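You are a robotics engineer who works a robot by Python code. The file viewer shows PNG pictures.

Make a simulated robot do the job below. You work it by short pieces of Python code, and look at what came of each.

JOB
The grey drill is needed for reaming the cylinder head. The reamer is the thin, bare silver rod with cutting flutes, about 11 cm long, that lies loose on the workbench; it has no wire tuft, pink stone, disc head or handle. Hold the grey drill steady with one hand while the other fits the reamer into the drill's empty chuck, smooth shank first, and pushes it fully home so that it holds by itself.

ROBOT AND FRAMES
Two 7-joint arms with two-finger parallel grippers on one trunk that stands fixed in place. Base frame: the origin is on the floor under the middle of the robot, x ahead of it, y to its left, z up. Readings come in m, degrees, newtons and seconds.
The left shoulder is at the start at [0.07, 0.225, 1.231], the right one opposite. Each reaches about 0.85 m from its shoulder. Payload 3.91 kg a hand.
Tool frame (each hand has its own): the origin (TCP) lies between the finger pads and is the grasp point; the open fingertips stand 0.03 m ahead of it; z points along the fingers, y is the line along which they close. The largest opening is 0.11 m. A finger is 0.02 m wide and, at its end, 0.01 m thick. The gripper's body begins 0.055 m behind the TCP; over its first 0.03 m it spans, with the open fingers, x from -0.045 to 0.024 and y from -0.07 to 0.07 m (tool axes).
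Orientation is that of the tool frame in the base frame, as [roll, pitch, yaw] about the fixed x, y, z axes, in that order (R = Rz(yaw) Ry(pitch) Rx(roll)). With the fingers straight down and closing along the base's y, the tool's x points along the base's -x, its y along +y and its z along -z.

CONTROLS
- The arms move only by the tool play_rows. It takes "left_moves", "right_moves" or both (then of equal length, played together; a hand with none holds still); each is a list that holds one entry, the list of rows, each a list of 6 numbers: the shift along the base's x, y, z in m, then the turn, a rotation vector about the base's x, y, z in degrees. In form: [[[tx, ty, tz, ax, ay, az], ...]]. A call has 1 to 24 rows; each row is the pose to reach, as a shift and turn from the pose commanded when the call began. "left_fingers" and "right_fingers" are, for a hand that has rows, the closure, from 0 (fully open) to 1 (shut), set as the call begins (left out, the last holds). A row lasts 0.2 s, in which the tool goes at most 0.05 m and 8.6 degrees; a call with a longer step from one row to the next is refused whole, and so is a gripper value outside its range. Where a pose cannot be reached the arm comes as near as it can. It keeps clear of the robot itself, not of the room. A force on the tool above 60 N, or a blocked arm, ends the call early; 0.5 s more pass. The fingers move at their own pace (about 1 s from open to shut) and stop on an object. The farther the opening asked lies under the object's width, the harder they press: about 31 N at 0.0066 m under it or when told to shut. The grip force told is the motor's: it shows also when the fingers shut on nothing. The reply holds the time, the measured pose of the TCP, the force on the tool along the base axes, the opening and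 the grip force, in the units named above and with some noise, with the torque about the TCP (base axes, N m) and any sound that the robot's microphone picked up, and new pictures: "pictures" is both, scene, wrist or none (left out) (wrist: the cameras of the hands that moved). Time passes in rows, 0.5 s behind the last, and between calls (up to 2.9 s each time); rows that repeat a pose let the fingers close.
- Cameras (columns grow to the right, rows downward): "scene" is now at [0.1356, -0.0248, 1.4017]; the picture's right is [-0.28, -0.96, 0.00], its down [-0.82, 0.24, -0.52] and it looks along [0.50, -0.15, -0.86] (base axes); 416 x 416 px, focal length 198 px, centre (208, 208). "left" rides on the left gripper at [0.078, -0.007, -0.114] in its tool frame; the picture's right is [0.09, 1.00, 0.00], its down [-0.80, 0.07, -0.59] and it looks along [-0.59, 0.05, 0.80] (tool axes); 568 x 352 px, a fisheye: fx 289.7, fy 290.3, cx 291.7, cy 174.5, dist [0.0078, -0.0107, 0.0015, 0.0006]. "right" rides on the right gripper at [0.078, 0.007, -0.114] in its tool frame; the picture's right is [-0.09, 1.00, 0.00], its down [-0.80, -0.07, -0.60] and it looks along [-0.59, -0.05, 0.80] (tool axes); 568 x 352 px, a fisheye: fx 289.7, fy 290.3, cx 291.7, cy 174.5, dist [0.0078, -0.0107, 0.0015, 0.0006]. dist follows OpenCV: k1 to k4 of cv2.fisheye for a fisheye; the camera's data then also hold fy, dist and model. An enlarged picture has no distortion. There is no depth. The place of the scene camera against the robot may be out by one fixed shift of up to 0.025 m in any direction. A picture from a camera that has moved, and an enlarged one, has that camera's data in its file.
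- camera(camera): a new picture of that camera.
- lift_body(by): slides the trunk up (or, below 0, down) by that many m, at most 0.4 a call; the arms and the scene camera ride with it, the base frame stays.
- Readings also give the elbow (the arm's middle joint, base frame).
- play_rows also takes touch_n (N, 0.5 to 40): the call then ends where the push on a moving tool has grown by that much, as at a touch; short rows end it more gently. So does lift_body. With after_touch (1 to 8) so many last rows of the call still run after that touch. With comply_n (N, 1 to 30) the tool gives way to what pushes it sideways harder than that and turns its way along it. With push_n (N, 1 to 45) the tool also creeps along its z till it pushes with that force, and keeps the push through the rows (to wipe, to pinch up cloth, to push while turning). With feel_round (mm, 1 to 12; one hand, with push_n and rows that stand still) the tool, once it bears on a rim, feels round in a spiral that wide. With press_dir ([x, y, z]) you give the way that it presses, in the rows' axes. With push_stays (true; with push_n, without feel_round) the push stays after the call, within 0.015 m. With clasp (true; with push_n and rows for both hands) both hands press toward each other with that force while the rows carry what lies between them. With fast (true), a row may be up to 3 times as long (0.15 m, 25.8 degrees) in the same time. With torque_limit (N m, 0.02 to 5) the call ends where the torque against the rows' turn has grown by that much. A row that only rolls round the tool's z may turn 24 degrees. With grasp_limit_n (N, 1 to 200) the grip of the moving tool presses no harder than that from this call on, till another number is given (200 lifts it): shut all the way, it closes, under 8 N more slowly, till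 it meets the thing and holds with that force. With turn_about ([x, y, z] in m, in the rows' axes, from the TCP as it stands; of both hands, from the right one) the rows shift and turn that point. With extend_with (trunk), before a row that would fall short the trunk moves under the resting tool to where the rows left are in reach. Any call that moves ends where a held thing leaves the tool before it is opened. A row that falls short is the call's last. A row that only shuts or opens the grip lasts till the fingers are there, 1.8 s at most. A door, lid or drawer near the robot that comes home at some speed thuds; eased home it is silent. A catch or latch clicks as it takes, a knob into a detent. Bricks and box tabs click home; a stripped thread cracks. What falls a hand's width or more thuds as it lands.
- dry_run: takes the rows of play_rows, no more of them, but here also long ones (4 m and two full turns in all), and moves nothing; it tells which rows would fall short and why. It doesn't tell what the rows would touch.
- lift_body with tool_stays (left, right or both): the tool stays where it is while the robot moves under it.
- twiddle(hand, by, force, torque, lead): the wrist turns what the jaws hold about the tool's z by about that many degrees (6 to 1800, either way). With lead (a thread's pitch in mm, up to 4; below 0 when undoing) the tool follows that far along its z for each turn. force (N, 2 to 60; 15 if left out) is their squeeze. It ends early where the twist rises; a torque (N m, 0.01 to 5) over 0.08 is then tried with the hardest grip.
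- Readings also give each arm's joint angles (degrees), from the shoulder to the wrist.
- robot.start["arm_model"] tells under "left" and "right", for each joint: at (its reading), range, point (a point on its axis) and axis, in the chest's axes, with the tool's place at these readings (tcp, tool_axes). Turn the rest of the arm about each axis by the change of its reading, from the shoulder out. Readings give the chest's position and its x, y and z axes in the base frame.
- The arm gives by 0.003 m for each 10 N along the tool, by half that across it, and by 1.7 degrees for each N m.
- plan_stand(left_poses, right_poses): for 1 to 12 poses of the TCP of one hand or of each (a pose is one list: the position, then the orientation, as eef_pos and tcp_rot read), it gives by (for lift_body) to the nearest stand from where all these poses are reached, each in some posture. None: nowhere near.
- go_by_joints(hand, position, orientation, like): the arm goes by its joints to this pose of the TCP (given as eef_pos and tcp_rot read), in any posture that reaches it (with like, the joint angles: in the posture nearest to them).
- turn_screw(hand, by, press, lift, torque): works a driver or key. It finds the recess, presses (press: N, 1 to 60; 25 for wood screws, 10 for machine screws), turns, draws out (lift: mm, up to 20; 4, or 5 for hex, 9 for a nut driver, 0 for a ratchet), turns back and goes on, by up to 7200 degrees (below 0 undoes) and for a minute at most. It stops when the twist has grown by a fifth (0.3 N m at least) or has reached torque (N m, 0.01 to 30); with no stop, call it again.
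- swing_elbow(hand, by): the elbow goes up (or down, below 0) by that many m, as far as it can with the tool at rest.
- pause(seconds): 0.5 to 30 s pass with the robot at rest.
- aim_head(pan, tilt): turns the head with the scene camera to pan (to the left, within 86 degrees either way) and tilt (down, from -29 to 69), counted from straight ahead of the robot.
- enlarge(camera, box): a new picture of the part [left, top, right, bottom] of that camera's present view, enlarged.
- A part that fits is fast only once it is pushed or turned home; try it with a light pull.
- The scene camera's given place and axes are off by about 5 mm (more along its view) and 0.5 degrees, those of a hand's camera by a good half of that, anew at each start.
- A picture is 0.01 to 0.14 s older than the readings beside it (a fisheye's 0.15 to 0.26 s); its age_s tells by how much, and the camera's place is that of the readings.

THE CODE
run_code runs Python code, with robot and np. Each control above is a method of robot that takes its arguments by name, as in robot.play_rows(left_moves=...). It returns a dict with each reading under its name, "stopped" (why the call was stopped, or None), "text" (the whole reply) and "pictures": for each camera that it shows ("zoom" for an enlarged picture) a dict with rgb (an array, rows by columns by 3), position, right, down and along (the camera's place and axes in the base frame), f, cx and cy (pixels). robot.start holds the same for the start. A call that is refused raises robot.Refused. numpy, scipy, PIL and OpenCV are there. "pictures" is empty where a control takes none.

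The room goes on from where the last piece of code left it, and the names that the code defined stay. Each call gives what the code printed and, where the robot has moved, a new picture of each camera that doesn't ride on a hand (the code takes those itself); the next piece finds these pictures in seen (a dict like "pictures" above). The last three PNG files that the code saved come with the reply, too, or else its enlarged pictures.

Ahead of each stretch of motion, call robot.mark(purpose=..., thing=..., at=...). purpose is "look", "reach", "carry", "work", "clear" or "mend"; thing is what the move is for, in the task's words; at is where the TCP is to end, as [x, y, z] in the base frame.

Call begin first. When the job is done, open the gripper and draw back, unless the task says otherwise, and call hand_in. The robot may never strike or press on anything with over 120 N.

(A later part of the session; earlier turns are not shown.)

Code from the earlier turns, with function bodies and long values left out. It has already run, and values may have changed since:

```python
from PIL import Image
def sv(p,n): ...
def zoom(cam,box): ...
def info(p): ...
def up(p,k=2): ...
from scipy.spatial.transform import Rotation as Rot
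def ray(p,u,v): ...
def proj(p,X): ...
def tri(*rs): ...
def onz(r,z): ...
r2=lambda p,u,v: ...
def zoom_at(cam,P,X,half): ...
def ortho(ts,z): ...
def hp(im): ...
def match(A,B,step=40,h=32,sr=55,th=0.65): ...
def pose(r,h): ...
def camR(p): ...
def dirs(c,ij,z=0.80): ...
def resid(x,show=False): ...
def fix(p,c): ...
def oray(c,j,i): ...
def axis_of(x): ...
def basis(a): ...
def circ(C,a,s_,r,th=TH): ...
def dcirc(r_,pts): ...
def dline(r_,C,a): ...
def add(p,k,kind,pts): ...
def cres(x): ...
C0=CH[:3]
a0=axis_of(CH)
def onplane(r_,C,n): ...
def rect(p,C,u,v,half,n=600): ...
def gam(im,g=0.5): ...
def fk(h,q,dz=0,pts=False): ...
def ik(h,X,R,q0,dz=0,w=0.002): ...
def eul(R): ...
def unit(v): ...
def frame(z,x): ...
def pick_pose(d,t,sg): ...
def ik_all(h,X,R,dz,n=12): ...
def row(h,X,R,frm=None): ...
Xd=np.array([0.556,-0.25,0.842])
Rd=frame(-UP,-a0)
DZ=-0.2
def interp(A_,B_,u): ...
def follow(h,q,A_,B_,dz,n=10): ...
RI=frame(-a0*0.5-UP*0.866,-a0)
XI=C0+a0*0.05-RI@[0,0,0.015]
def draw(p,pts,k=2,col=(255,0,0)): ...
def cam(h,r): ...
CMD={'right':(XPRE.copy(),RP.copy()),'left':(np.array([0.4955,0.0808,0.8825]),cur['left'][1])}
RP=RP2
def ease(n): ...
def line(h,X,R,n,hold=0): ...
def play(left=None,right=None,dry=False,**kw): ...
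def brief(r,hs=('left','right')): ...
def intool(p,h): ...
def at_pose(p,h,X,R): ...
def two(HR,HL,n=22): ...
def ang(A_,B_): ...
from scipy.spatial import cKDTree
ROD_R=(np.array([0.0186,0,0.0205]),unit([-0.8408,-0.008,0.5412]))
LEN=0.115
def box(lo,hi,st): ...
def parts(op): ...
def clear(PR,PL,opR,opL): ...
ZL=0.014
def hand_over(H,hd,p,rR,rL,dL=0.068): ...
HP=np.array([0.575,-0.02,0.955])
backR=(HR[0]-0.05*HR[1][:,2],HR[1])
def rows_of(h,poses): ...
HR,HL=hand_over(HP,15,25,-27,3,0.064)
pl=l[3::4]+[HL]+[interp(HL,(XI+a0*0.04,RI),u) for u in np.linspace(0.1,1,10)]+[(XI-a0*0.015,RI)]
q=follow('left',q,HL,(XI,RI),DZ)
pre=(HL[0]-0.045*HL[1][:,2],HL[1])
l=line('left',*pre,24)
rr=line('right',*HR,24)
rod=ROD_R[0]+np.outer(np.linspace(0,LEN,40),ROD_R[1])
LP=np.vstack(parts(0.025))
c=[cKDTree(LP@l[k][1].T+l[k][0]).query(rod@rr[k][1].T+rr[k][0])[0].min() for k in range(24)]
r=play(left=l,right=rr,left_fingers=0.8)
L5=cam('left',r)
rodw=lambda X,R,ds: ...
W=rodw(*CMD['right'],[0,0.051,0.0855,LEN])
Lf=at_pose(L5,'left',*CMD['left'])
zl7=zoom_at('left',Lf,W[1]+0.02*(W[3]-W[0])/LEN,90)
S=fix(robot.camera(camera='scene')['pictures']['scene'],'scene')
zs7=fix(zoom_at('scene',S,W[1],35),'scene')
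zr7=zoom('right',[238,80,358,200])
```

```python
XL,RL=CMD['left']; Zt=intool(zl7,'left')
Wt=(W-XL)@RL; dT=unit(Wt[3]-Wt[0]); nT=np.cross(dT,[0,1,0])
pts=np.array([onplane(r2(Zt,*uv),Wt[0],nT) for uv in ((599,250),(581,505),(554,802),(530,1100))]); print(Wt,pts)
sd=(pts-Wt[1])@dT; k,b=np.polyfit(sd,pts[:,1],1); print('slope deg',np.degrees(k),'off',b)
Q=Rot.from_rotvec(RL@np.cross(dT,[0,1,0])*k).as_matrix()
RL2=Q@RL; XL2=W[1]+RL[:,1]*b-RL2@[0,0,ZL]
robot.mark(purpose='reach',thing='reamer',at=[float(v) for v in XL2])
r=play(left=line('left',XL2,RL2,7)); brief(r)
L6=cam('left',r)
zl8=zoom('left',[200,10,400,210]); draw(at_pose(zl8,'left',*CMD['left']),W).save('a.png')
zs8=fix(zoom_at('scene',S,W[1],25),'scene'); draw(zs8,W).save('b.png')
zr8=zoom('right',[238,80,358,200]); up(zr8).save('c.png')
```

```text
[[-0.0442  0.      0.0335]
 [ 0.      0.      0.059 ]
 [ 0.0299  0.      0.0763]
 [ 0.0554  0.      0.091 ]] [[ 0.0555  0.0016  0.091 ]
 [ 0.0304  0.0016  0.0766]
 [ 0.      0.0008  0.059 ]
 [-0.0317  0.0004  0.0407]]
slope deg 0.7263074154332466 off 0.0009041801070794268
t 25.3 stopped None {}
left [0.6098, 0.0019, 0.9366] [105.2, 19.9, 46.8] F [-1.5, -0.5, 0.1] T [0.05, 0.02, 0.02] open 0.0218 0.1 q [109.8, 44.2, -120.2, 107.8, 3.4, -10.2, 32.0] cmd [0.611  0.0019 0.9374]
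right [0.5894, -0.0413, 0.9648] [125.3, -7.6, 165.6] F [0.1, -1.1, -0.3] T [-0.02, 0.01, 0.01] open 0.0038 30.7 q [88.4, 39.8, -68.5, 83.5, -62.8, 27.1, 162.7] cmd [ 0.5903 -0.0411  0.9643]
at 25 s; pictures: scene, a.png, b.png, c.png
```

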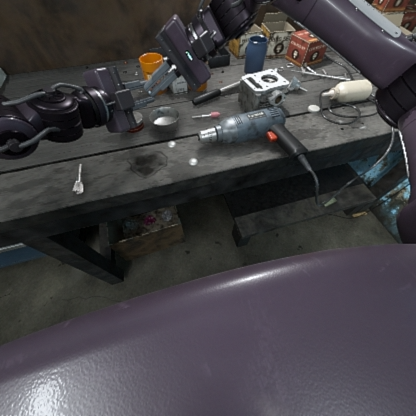

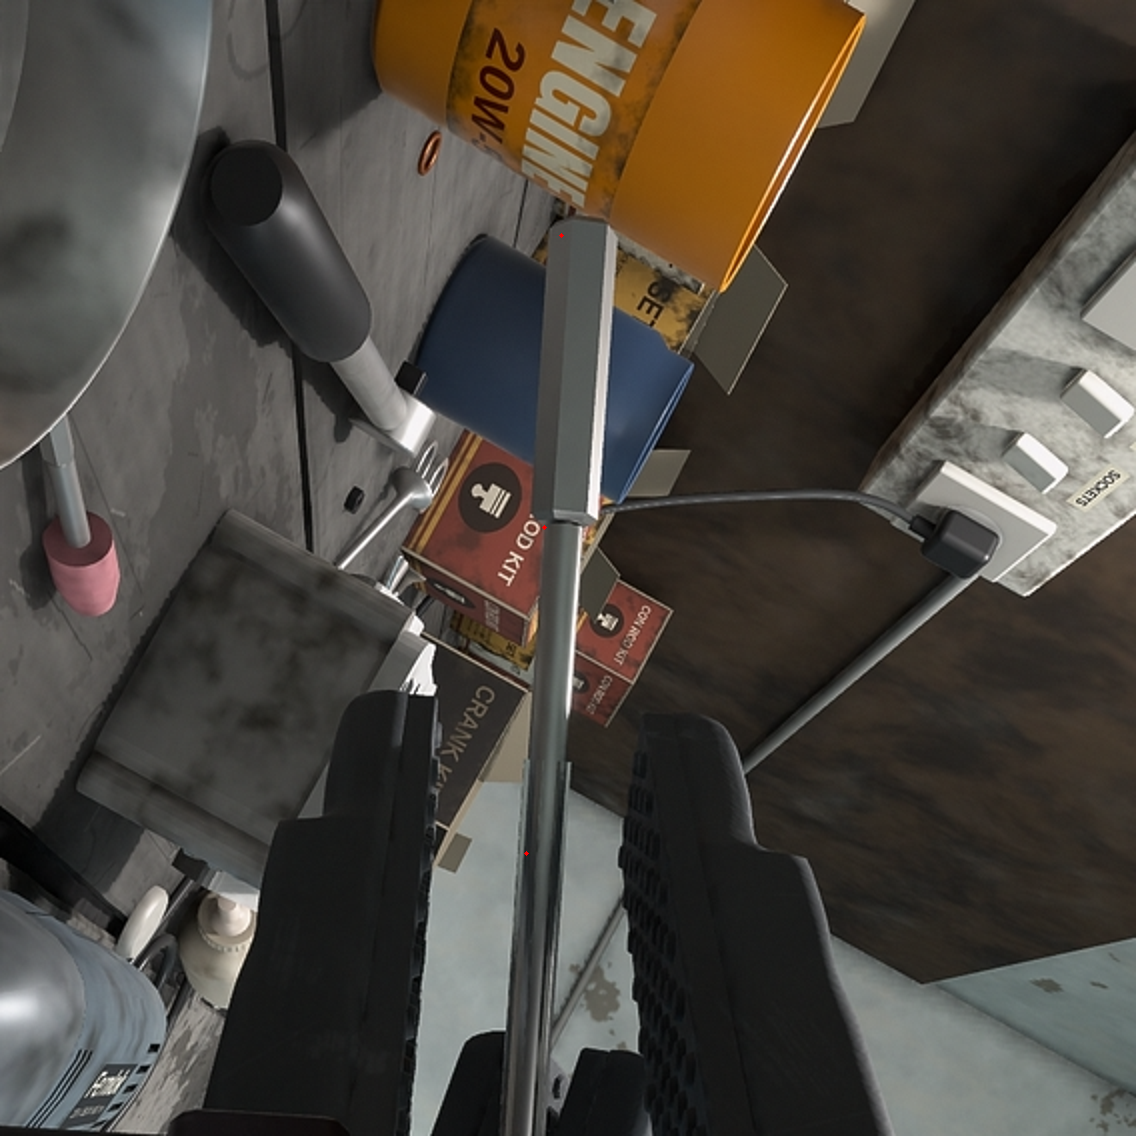

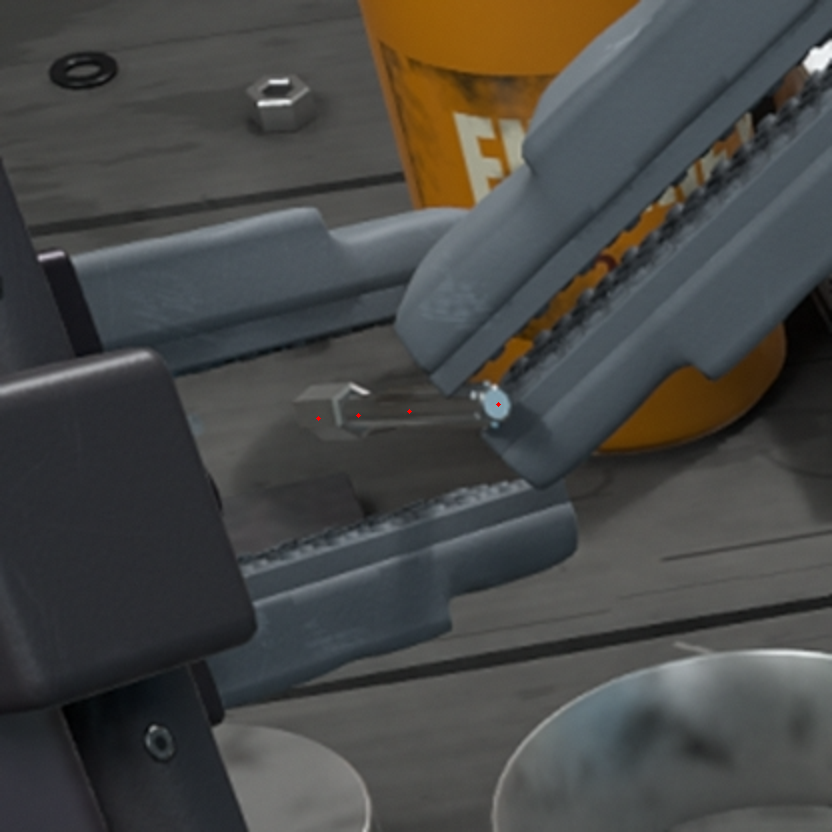

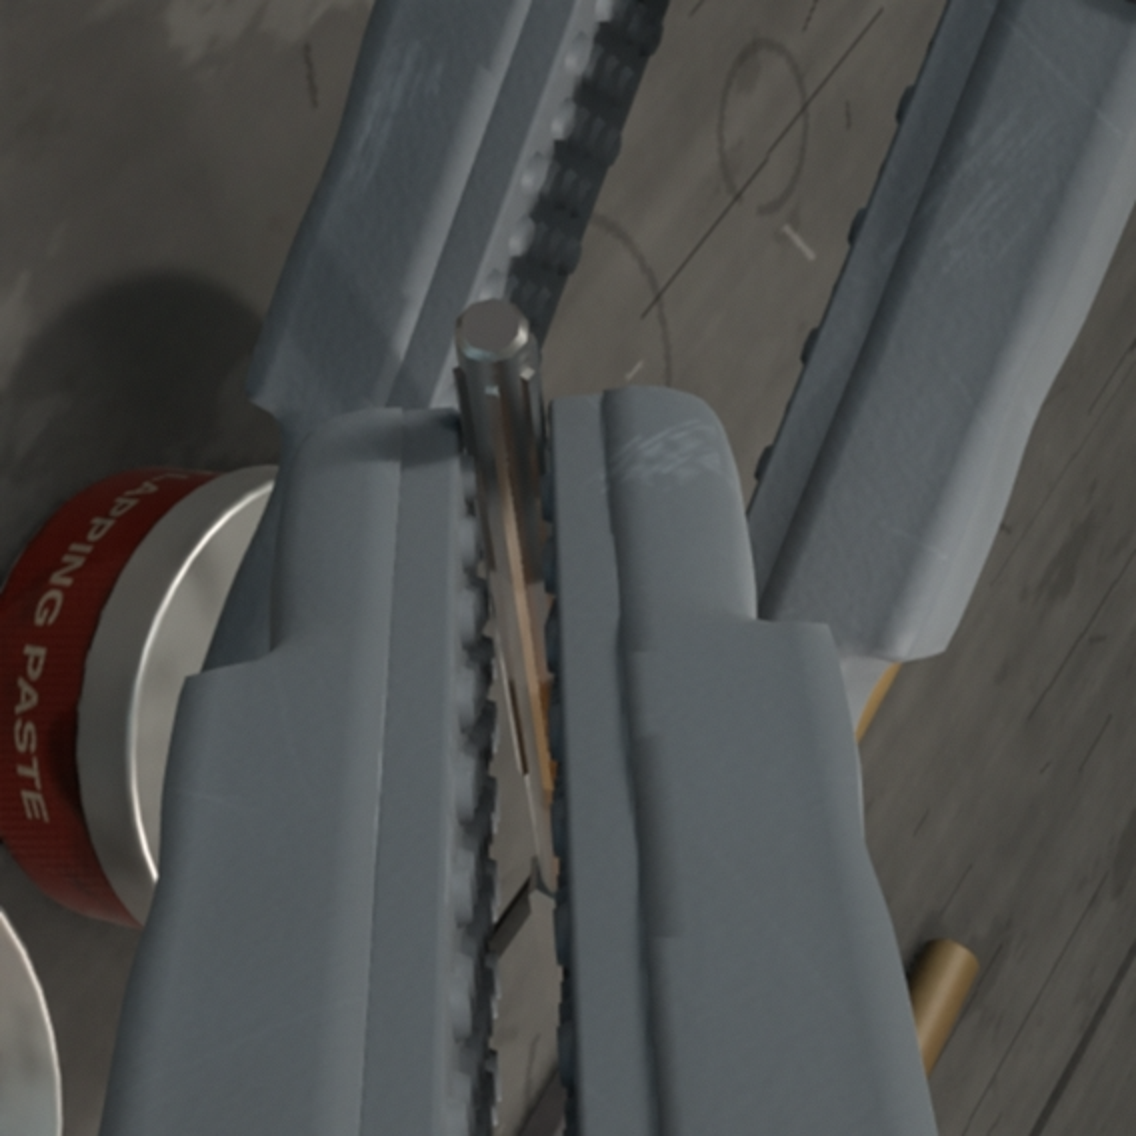

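```python
r=play(left=[CMD['left']],left_fingers=1.0); brief(r)
zl9=zoom('left',[200,10,400,210]); up(zl9).save('a.png')
zl9h=zoom('left',[275,45,340,110]); up(zl9h).save('c.png')
zs9=fix(zoom_at('scene',S,W[1],25),'scene'); draw(zs9,W).save('b.png')
# drill body silhouettes near y=-0.25 (mosaic pixels), as tangent lines in the x-z plane
for c,j,i in (('scene',1300,600),('scene',1260,797),('left',1300,667),('left',1270,831),('right',1220,640),('right',1210,833)):
    o,d=oray(c,j,i); n=unit(np.cross(a0,d)); print(c,onz((o,d),0.832),'normal',n[[0,2]],'dist from axis',(o-C0)@n)
```

```text
t 26.0 stopped None {}
left [0.6101, 0.0022, 0.9371] [105.2, 20.0, 46.9] F [0.2, 0.2, 0.3] T [-0.05, 0.06, 0.03] open 0.0038 30.9 q [109.9, 44.2, -120.2, 107.8, 3.3, -10.1, 32.2] cmd [0.611  0.0019 0.9374]
right [0.5894, -0.0413, 0.9646] [125.3, -7.5, 165.6] F [-0.1, 0.1, -1.1] T [-0.01, -0.05, -0.01] open 0.0038 31.0 q [88.4, 39.8, -68.5, 83.5, -62.7, 27.0, 162.7] cmd [ 0.5903 -0.0411  0.9643]
scene [ 0.6029 -0.272   0.832 ] normal [-0.7623 -0.6467] dist from axis -0.0359044830246126
scene [ 0.5113 -0.2529  0.832 ] normal [-0.825  -0.5644] dist from axis 0.0364052621324656
left [ 0.5954 -0.2718  0.832 ] normal [-0.9075 -0.4188] dist from axis -0.035352298120162565
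left [ 0.5201 -0.2576  0.832 ] normal [-0.9683 -0.2474] dist from axis 0.03491903843108475
right [ 0.6024 -0.2602  0.832 ] normal [-0.7786 -0.6269] dist from axis -0.036511733628716875
right [ 0.5147 -0.255   0.832 ] normal [-0.8818 -0.4705] dist from axis 0.03611966930691296
at 26 s; pictures: scene, a.png, c.png, b.png
```

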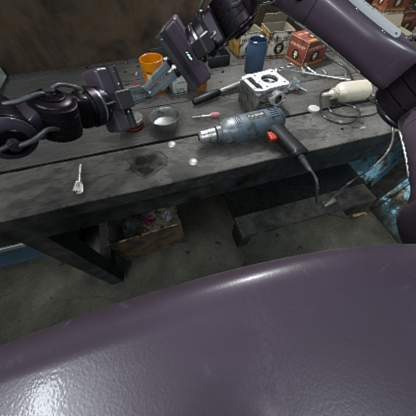

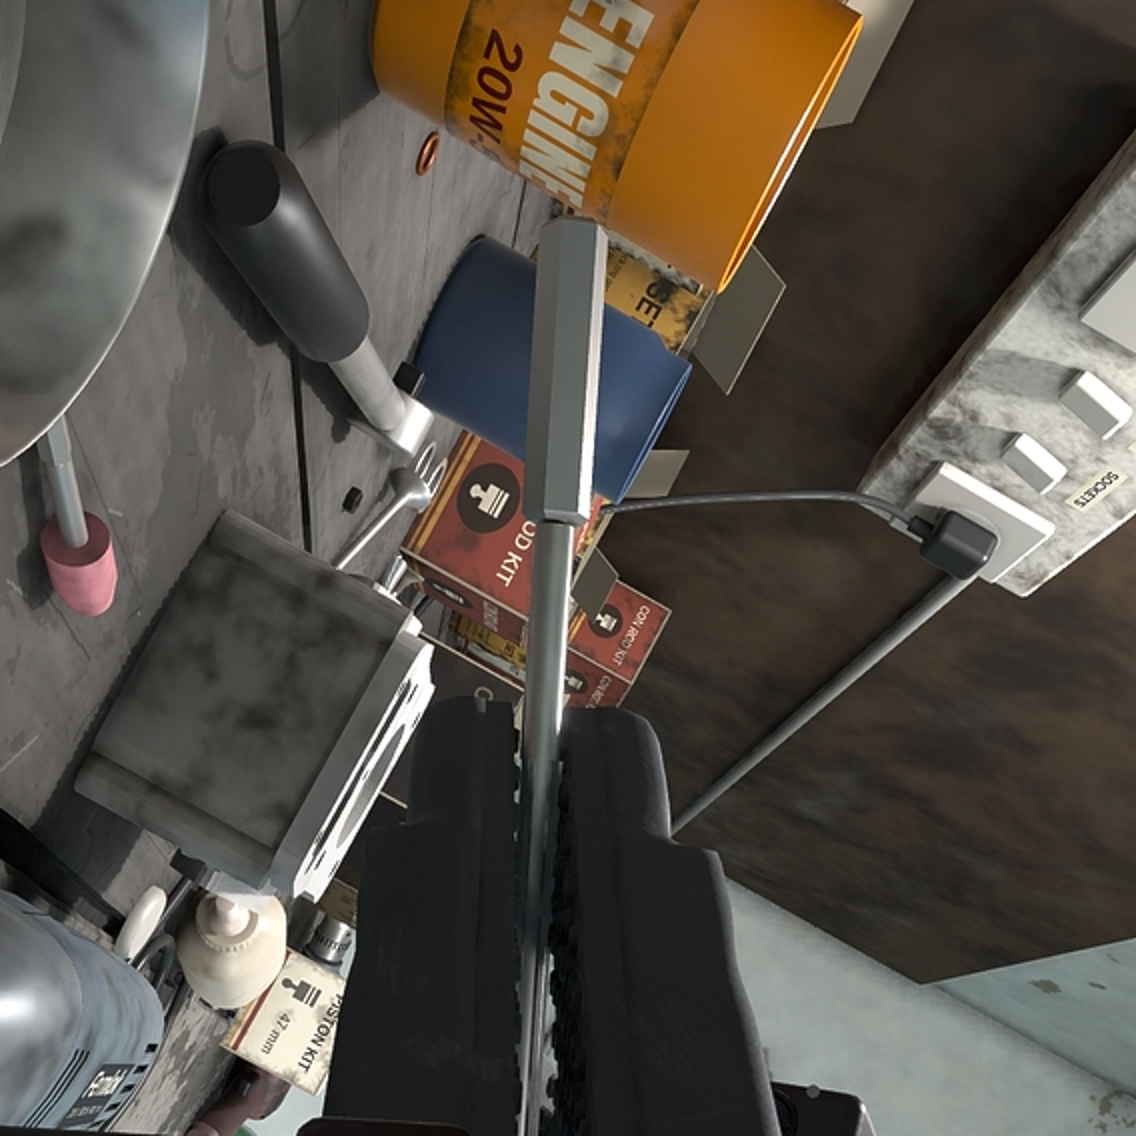

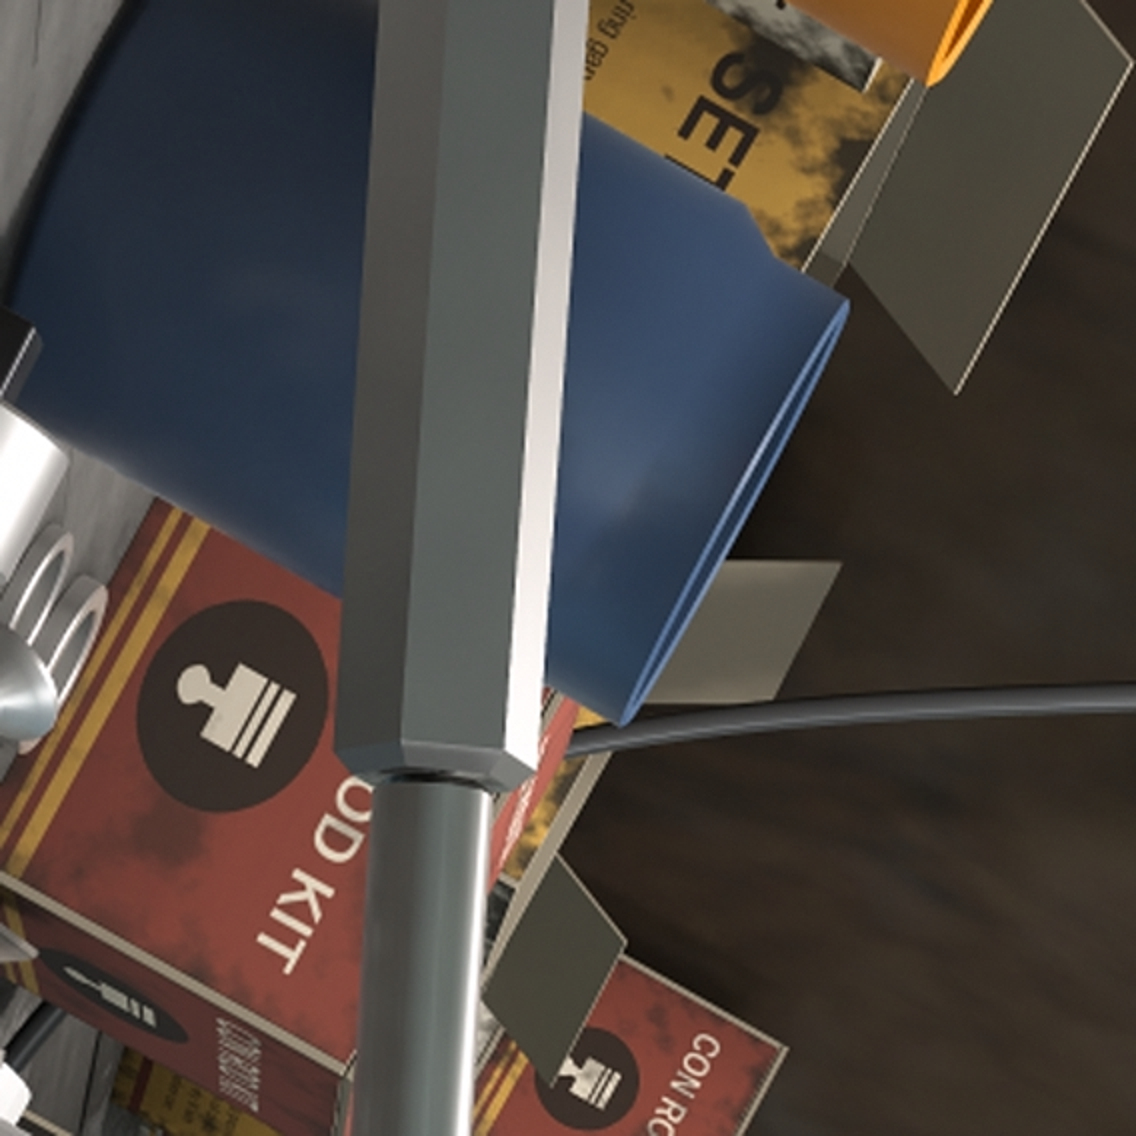

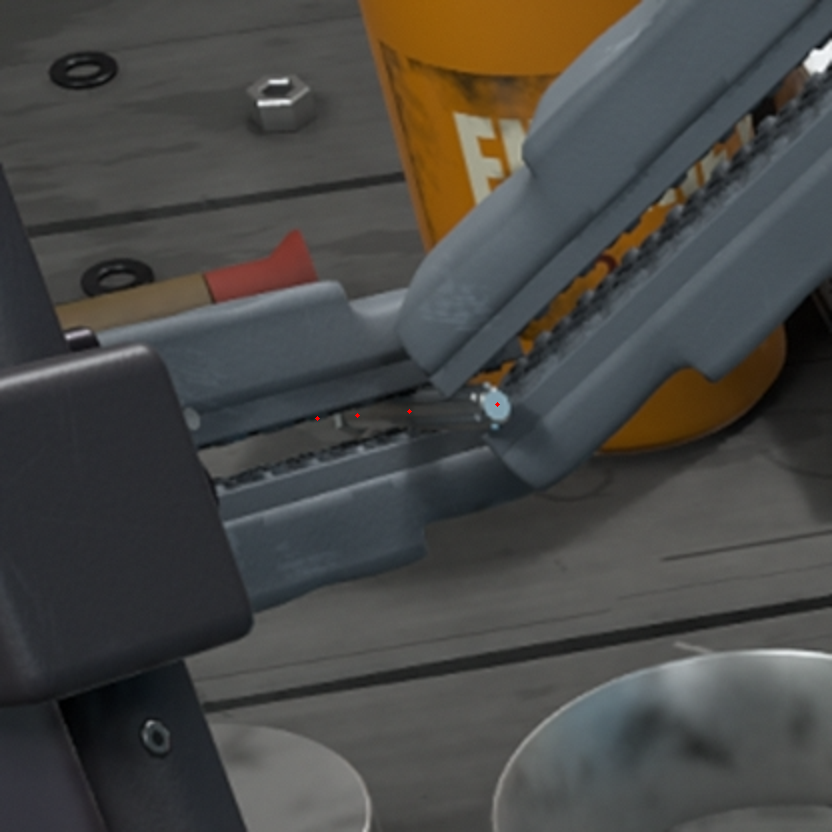

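```python
print([clear(CMD['right'],CMD['left'],o,0.004)[0] for o in (0.02,0.06,0.1)])
e1,e2=basis(a0); upD=np.cos(np.radians(97))*e1+np.sin(np.radians(97))*e2
Rd=frame(-upD,-a0); Xd=C0-0.148*a0+0.013*upD; print(Xd)
Zt=intool(zl9,'left'); n_=np.cross([0.866,0,0.5],[0,1,0])
HE=onplane(r2(Zt,575,222),np.array([0,0,0.0142]),n_); print('shank end in tool',HE,onplane(r2(Zt,556,523),np.array([0,0,0.0142]),n_))
RODL=[HE,unit([0.866,0,0.5])]
def ins_pose(C,a,gap,roll=91.5):
    e1,e2=basis(a); u=np.cos(np.radians(roll))*e1+np.sin(np.radians(roll))*e2
    Fw=frame(-a,u); Ft=frame(RODL[1],np.array([0,0,-1.])); R=Fw@Ft.T
    return C+a*gap-R@RODL[0],R
def bez(P,u):
    P=[np.array(p,float) for p in P]
    while len(P)>1: P=[a+(b-a)*u for a,b in zip(P[:-1],P[1:])]
    return P[0]
XR0,RR0=CMD['right']; BK=(XR0-0.035*RR0[:,2],RR0)
preD=(Xd+0.075*upD,Rd); preI=ins_pose(C0,a0,0.03)
XL0,RL0=CMD['left']
pr=[(bez([BK[0],BK[0]-0.06*RR0[:,2],preD[0]+0.05*upD,preD[0]],u),interp(BK,preD,u)[1]) for u in ease(24)]
def trap(n,k=4):
    v=np.minimum(1,np.minimum(np.arange(n)+1,n-np.arange(n))/k); return np.cumsum(v)/v.sum()
pl=[(bez([XL0,XL0+[0,0.02,0.0],preI[0]+a0*0.05+[0,0,0.03],preI[0]],u),interp(CMD['left'],preI,u)[1]) for u in trap(24)]
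rodL=RODL[0]-np.outer(np.linspace(0,LEN,30),RODL[1]); RPp=np.vstack(parts(0.1))
for k in range(0,24,2):
    w=rodL@pl[k][1].T+pl[k][0]
    print(k,clear(pr[k],pl[k],0.1,0.004),round(cKDTree(RPp@pr[k][1].T+pr[k][0]).query(w)[0].min(),3),w[0])
print(play(left=[CMD['left']]+pl[1::2]+[pl[-1]],right=[BK]+pr[1::2]+[(Xd,Rd)],dry=True))
```

```text
[[np.float64(5.4), np.float64(37.7), np.float64(82.8), np.float64(66.6)], [np.float64(11.1), np.float64(29.2), np.float64(82.8), np.float64(66.6)], [np.float64(24.4), np.float64(20.8), np.float64(82.8), np.float64(66.6)]]
[ 0.5553 -0.2653  0.8434]
shank end in tool [ 0.0566 -0.0003  0.0469] [ 0.0302 -0.0001  0.0317]
0 ([np.float64(51.6), np.float64(34.4), np.float64(118.7), np.float64(102.3)], np.float64(0.917), np.float64(0.887)) 0.058 [0.6779 0.0065 0.9075]
2 ([np.float64(57.6), np.float64(39.8), np.float64(126.4), np.float64(111.2)], np.float64(0.921), np.float64(0.887)) 0.065 [0.6794 0.005  0.9123]
4 ([np.float64(70.1), np.float64(55.0), np.float64(143.2), np.float64(130.6)], np.float64(0.927), np.float64(0.889)) 0.082 [0.6772 0.001  0.9171]
6 ([np.float64(88.0), np.float64(80.0), np.float64(166.6), np.float64(158.5)], np.float64(0.931), np.float64(0.881)) 0.106 [ 0.67   -0.0049  0.9183]
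8 ([np.float64(111.6), np.float64(112.4), np.float64(188.2), np.float64(180.9)], np.float64(0.932), np.float64(0.872)) 0.129 [ 0.6585 -0.0124  0.9159]
10 ([np.float64(137.7), np.float64(146.6), np.float64(203.8), np.float64(190.8)], np.float64(0.93), np.float64(0.865)) 0.153 [ 0.6437 -0.0213  0.9102]
12 ([np.float64(164.5), np.float64(180.9), np.float64(216.9), np.float64(201.9)], np.float64(0.926), np.float64(0.861)) 0.172 [ 0.6265 -0.0312  0.9014]
14 ([np.float64(191.1), np.float64(209.4), np.float64(228.1), np.float64(212.4)], np.float64(0.919), np.float64(0.853)) 0.185 [ 0.6082 -0.0419  0.8898]
16 ([np.float64(213.0), np.float64(230.8), np.float64(236.0), np.float64(218.1)], np.float64(0.912), np.float64(0.841)) 0.193 [ 0.5898 -0.0533  0.8759]
18 ([np.float64(225.8), np.float64(232.3), np.float64(239.1), np.float64(197.7)], np.float64(0.903), np.float64(0.829)) 0.195 [ 0.5728 -0.0651  0.8603]
20 ([np.float64(229.5), np.float64(207.9), np.float64(236.3), np.float64(172.1)], np.float64(0.889), np.float64(0.819)) 0.19 [ 0.5584 -0.0776  0.8439]
22 ([np.float64(228.8), np.float64(191.3), np.float64(231.6), np.float64(156.3)], np.float64(0.882), np.float64(0.814)) 0.185 [ 0.5513 -0.0857  0.8335]
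every row is in reach
at 26 s; pictures: scene
```

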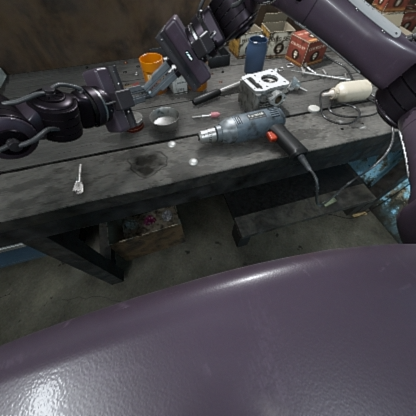

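```python
robot.mark(purpose='clear',thing='reamer',at=[float(v) for v in BK[0]])
r=play(right=[CMD['right']]*3+line('right',*BK,4),right_fingers=0.09); brief(r)
if not r['stopped'] and 0.003<r['left_opening']<0.005:
    robot.mark(purpose='carry',thing='reamer',at=[float(v) for v in preI[0]])
    r=play(left=pl,right=pr); brief(r)
    L10=cam('left',r); R10=cam('right',r)
    Image.fromarray(np.vstack([np.array(draw(at_pose(L10,'left',*CMD['left']),[C0,C0+0.03*a0])),np.array(draw(at_pose(R10,'right',*CMD['right']),[C0-a0*k for k in (0.1,0.148,0.2)]))])).save('a.png')
    S=fix(robot.camera(camera='scene')['pictures']['scene'],'scene')
    zs10=fix(zoom_at('scene',S,C0+a0*0.05,42),'scene'); draw(zs10,[C0,C0+0.03*a0,C0+0.145*a0],3).save('b.png')
    z=fix(zoom_at('scene',S,Xd,45),'scene'); draw(z,[Xd]).save('c.png')
```

```text
t 28.8 stopped None {}
left [0.61, 0.002, 0.9368] [105.2, 20.0, 46.9] F [0.0, -0.2, -0.3] T [0.01, -0.01, 0.02] open 0.0038 31.0 q [109.8, 44.2, -120.2, 107.8, 3.3, -10.1, 32.1] cmd [0.611  0.0019 0.9374]
right [0.5856, -0.0698, 0.9847] [125.4, -7.7, 165.7] F [0.2, -0.6, 0.1] T [-0.02, 0.01, -0.01] open 0.1003 0.1 q [90.3, 42.7, -67.4, 83.2, -66.2, 30.1, 161.3] cmd [ 0.586  -0.0694  0.9844]
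t 34.8 stopped None {}
left [0.5457, -0.0153, 0.844] [-178.3, -29.6, -88.6] F [-0.4, -0.7, -0.6] T [0.01, -0.02, -0.02] open 0.0038 31.2 q [121.5, 20.2, -128.1, 91.4, -28.7, 32.7, -92.1] cmd [ 0.5466 -0.0151  0.8441]
right [0.5455, -0.2659, 0.9184] [-173.1, 0.6, -88.0] F [-0.6, -1.0, 0.2] T [0.03, 0.02, -0.01] open 0.1003 0.1 q [138.7, 37.5, -135.1, 92.1, -71.2, 31.6, 45.2] cmd [ 0.5461 -0.2661  0.9179]
at 35 s; pictures: scene, a.png, b.png, c.png
```

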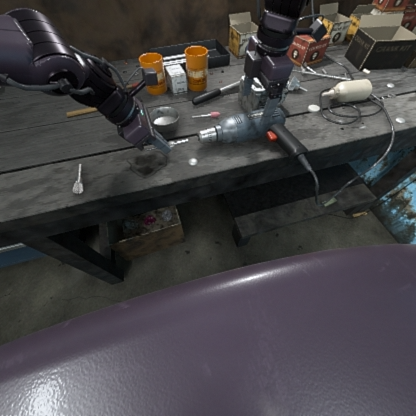

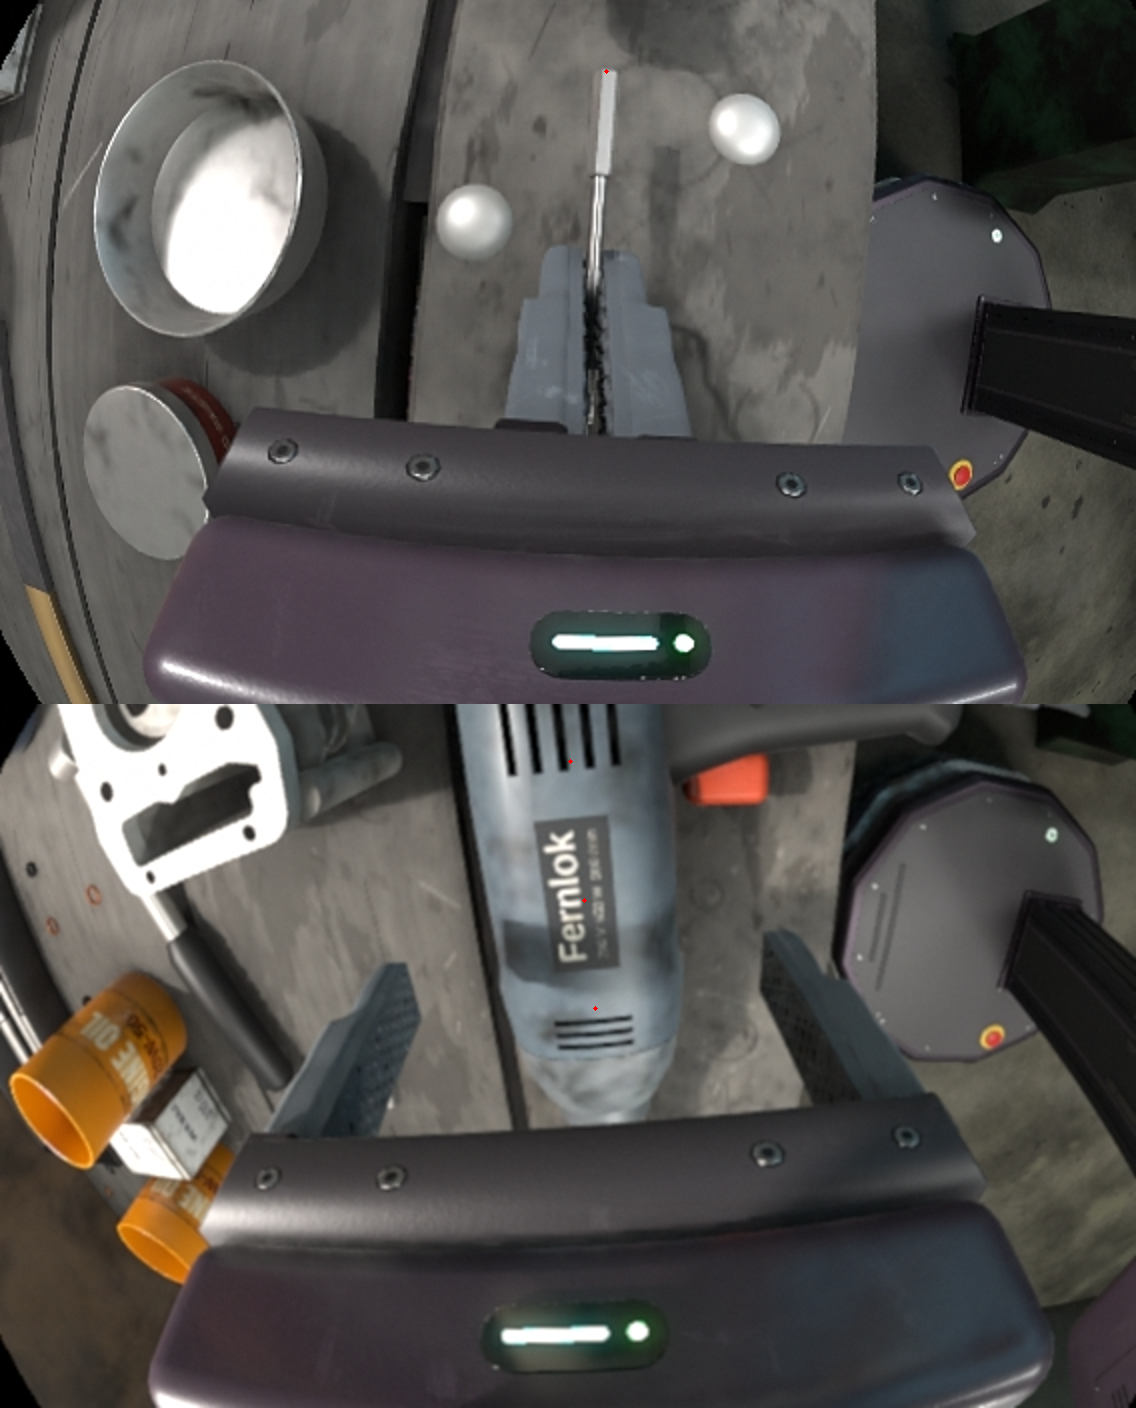

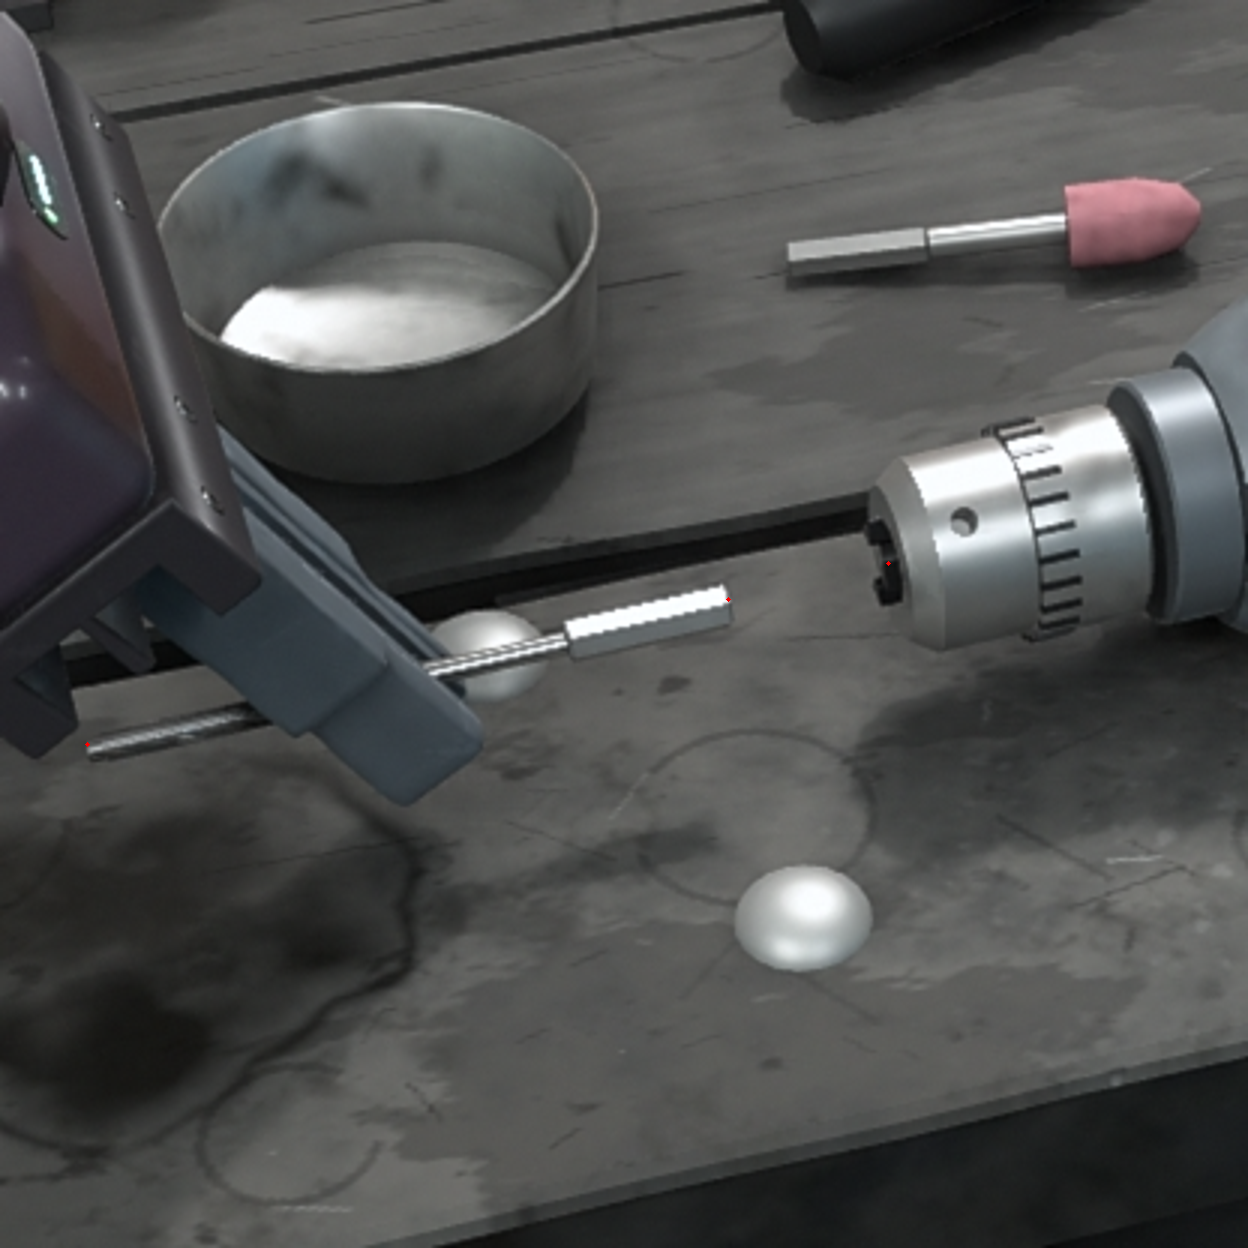

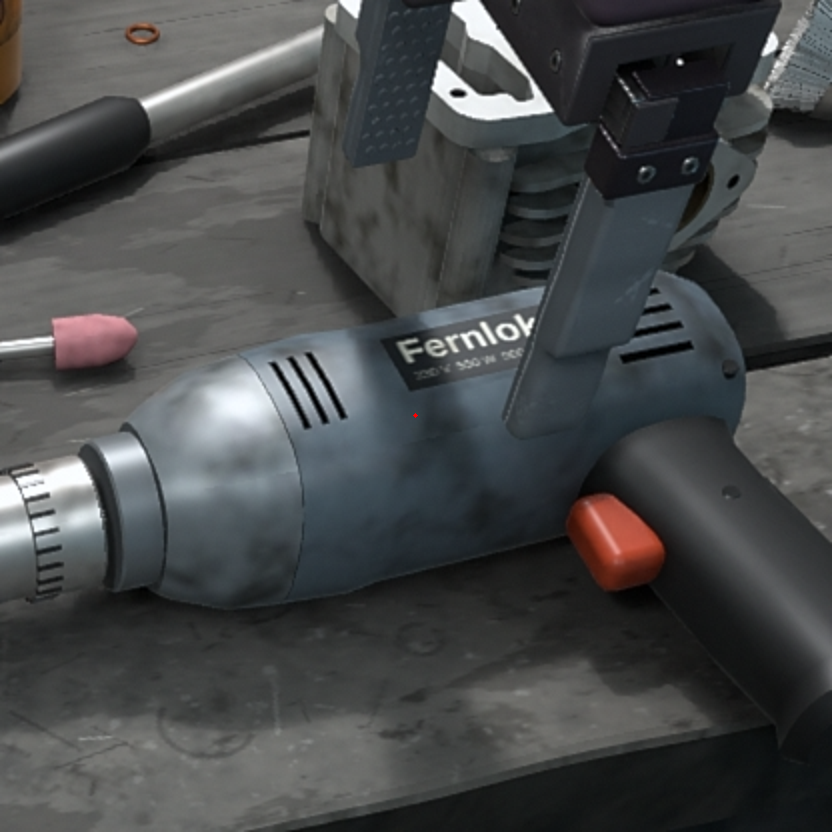

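```python
Xd2=Xd+[0.0005,0,-0.0005]
robot.mark(purpose='reach',thing='grey drill',at=[float(v) for v in Xd2])
r=play(right=line('right',Xd2,Rd,8)); brief(r,['right'])
if not r['stopped'] and np.linalg.norm(r['right_ft_force'])<4:
    r=play(right=[CMD['right']]*2,right_fingers=1.0); brief(r)
R11=cam('right',r); draw(at_pose(R11,'right',*CMD['right']),[C0-a0*k for k in (0.1,0.148,0.2)]).save('a.png')
S=fix(robot.camera(camera='scene')['pictures']['scene'],'scene')
zs11=fix(zoom_at('scene',S,C0+a0*0.05,42),'scene'); draw(zs11,[C0,C0+0.03*a0,C0+0.145*a0],3).save('b.png')
z=fix(zoom_at('scene',S,Xd,45),'scene'); draw(z,[Xd]).save('c.png')
```

```text
t 36.6 stopped None {}
right [0.5554, -0.2661, 0.8424] [-173.2, 0.6, -88.1] F [0.8, 0.2, -0.8] T [0.0, -0.02, 0.01] open 0.1003 0.0 q [125.5, 41.2, -128.8, 91.9, -69.5, 20.8, 45.5] cmd [ 0.5558 -0.2653  0.8429]
t 38.0 stopped None {}
left [0.5457, -0.0153, 0.8439] [-178.3, -29.6, -88.6] F [0.3, -0.2, -0.5] T [0.03, 0.0, 0.03] open 0.0038 30.9 q [121.4, 20.2, -128.1, 91.5, -28.7, 32.6, -92.1] cmd [ 0.5466 -0.0151  0.8441]
right [0.556, -0.2661, 0.842] [-173.1, 0.3, -87.7] F [2.3, -0.5, 0.6] T [-0.02, 0.26, 0.05] open 0.0702 31.4 q [125.5, 41.0, -128.8, 91.8, -69.6, 20.7, 45.1] cmd [ 0.5558 -0.2653  0.8429]
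at 38 s; pictures: scene, a.png, b.png, c.png
```

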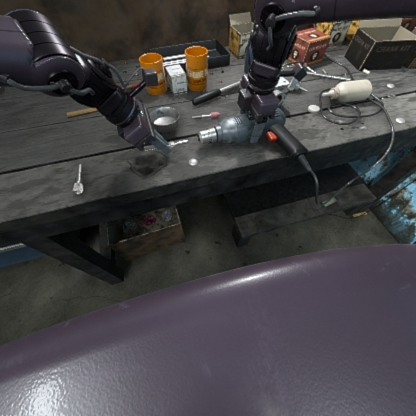

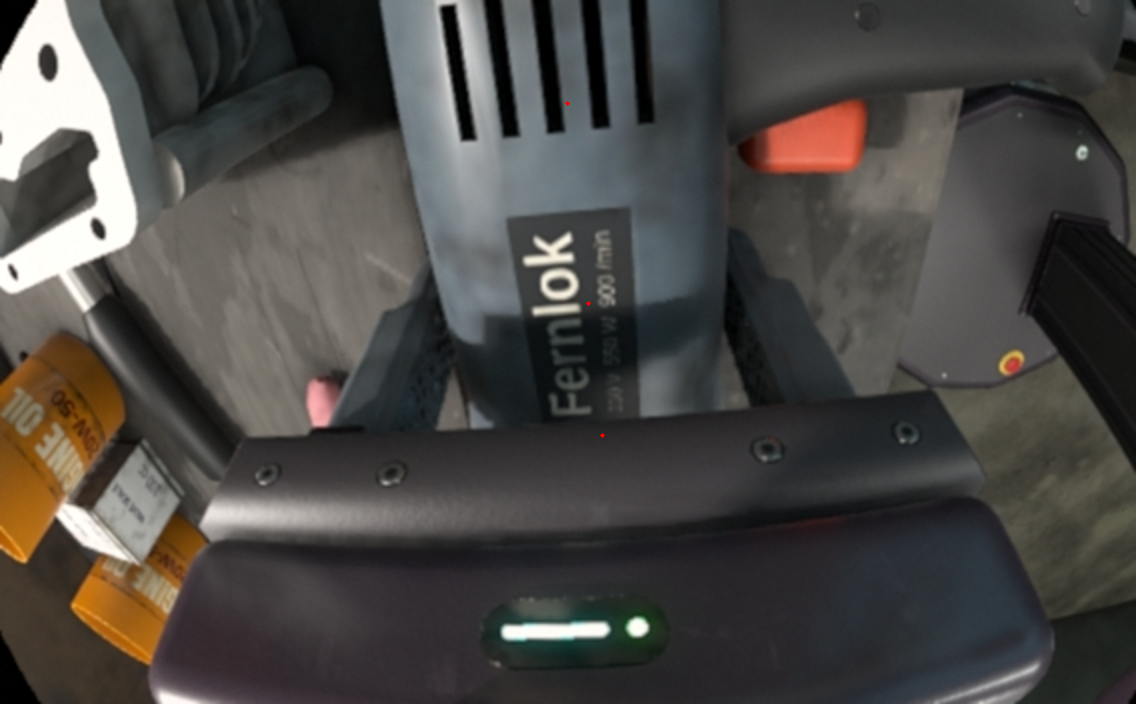

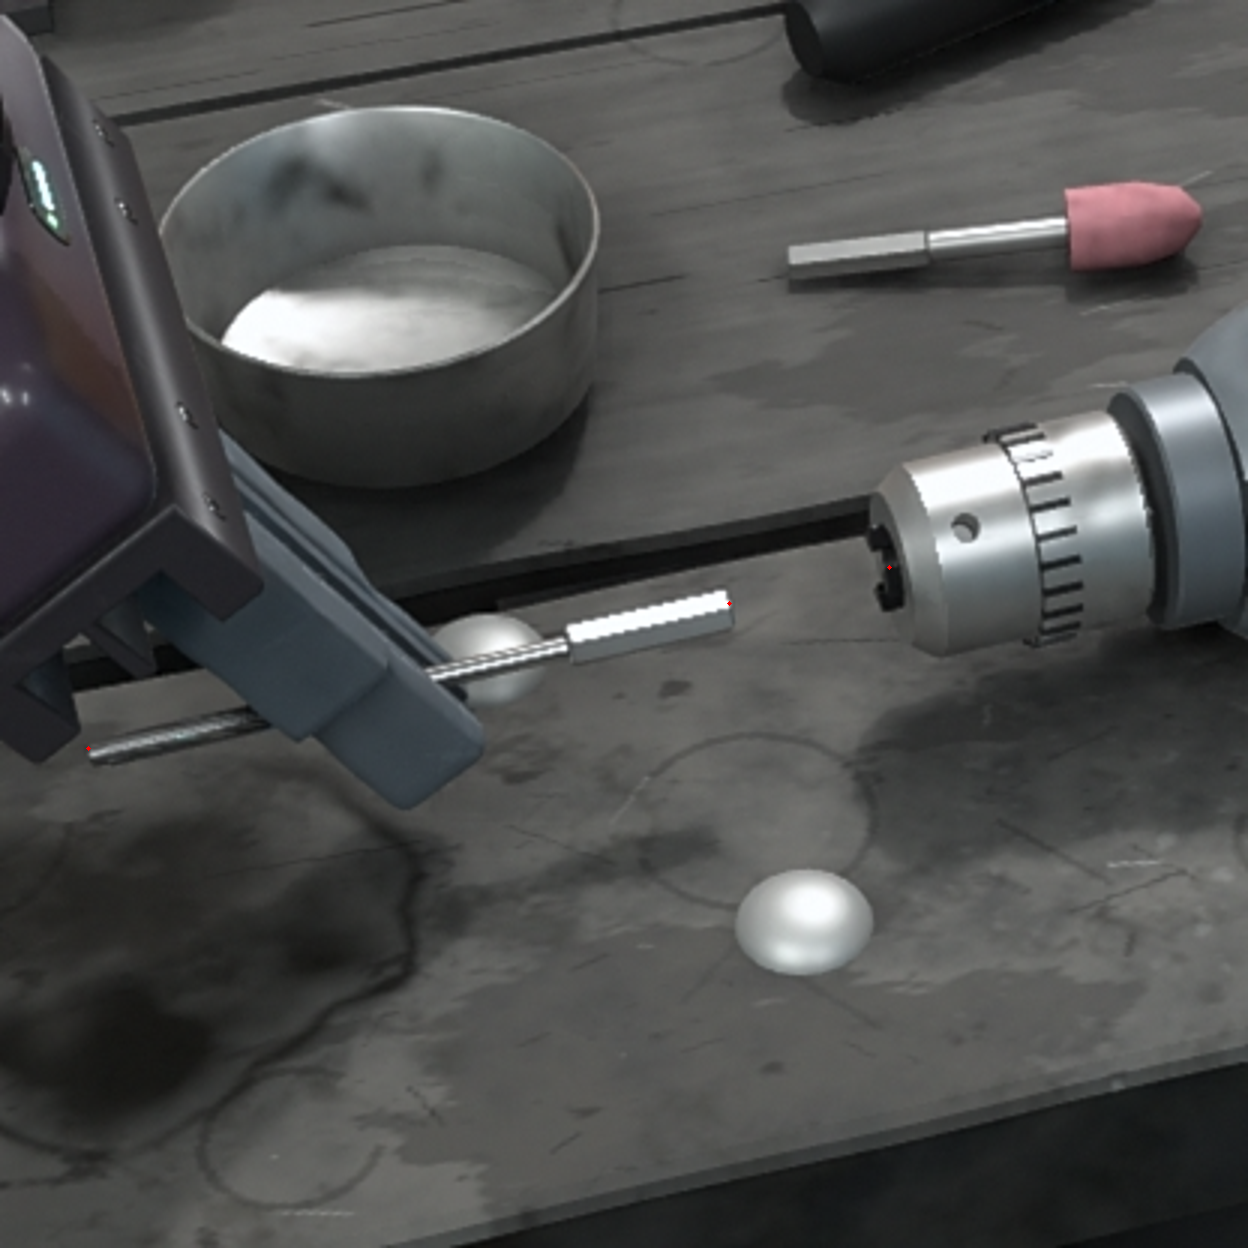

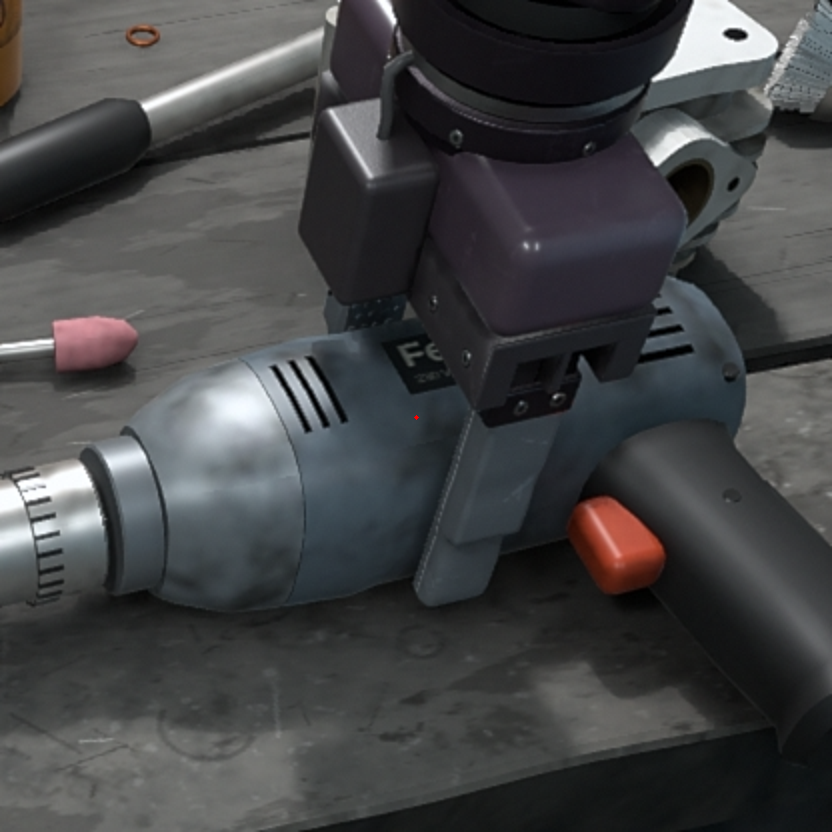

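```python
Xa,Ra=ins_pose(C0,a0,0.0055); Xa=Xa+[0.0004,0,0.0006]
robot.mark(purpose='carry',thing='reamer',at=[float(v) for v in Xa])
r=play(left=line('left',Xa,Ra,6)); brief(r)
def views(tag=None):
    S=fix(robot.camera(camera='scene')['pictures']['scene'],'scene')
    a=fix(zoom('scene',[184,120,218,154]),'scene'); b=zoom('left',[255,0,355,100]); c=fix(zoom('scene',[140,102,224,186]),'scene')
    up(a,3).save('a.png'); up(b,2).save('b.png'); up(c,3).save('c.png'); return a,b,c
V1=views()
```

```text
t 40.3 stopped None {}
left [0.5466, -0.0399, 0.845] [-178.3, -29.6, -88.6] F [0.0, -0.2, 0.2] T [0.02, 0.02, 0.02] open 0.0038 30.7 q [120.2, 16.7, -126.5, 88.9, -29.0, 32.4, -90.4] cmd [ 0.548  -0.0395  0.8445]
right [0.5555, -0.2655, 0.8434] [-173.1, 0.4, -87.5] F [0.9, 1.3, -0.7] T [-0.02, -0.42, 0.01] open 0.0701 30.8 q [125.5, 41.0, -128.8, 91.9, -69.6, 20.7, 45.0] cmd [ 0.5558 -0.2653  0.8429]
at 40 s; pictures: scene, a.png, b.png, c.png
```

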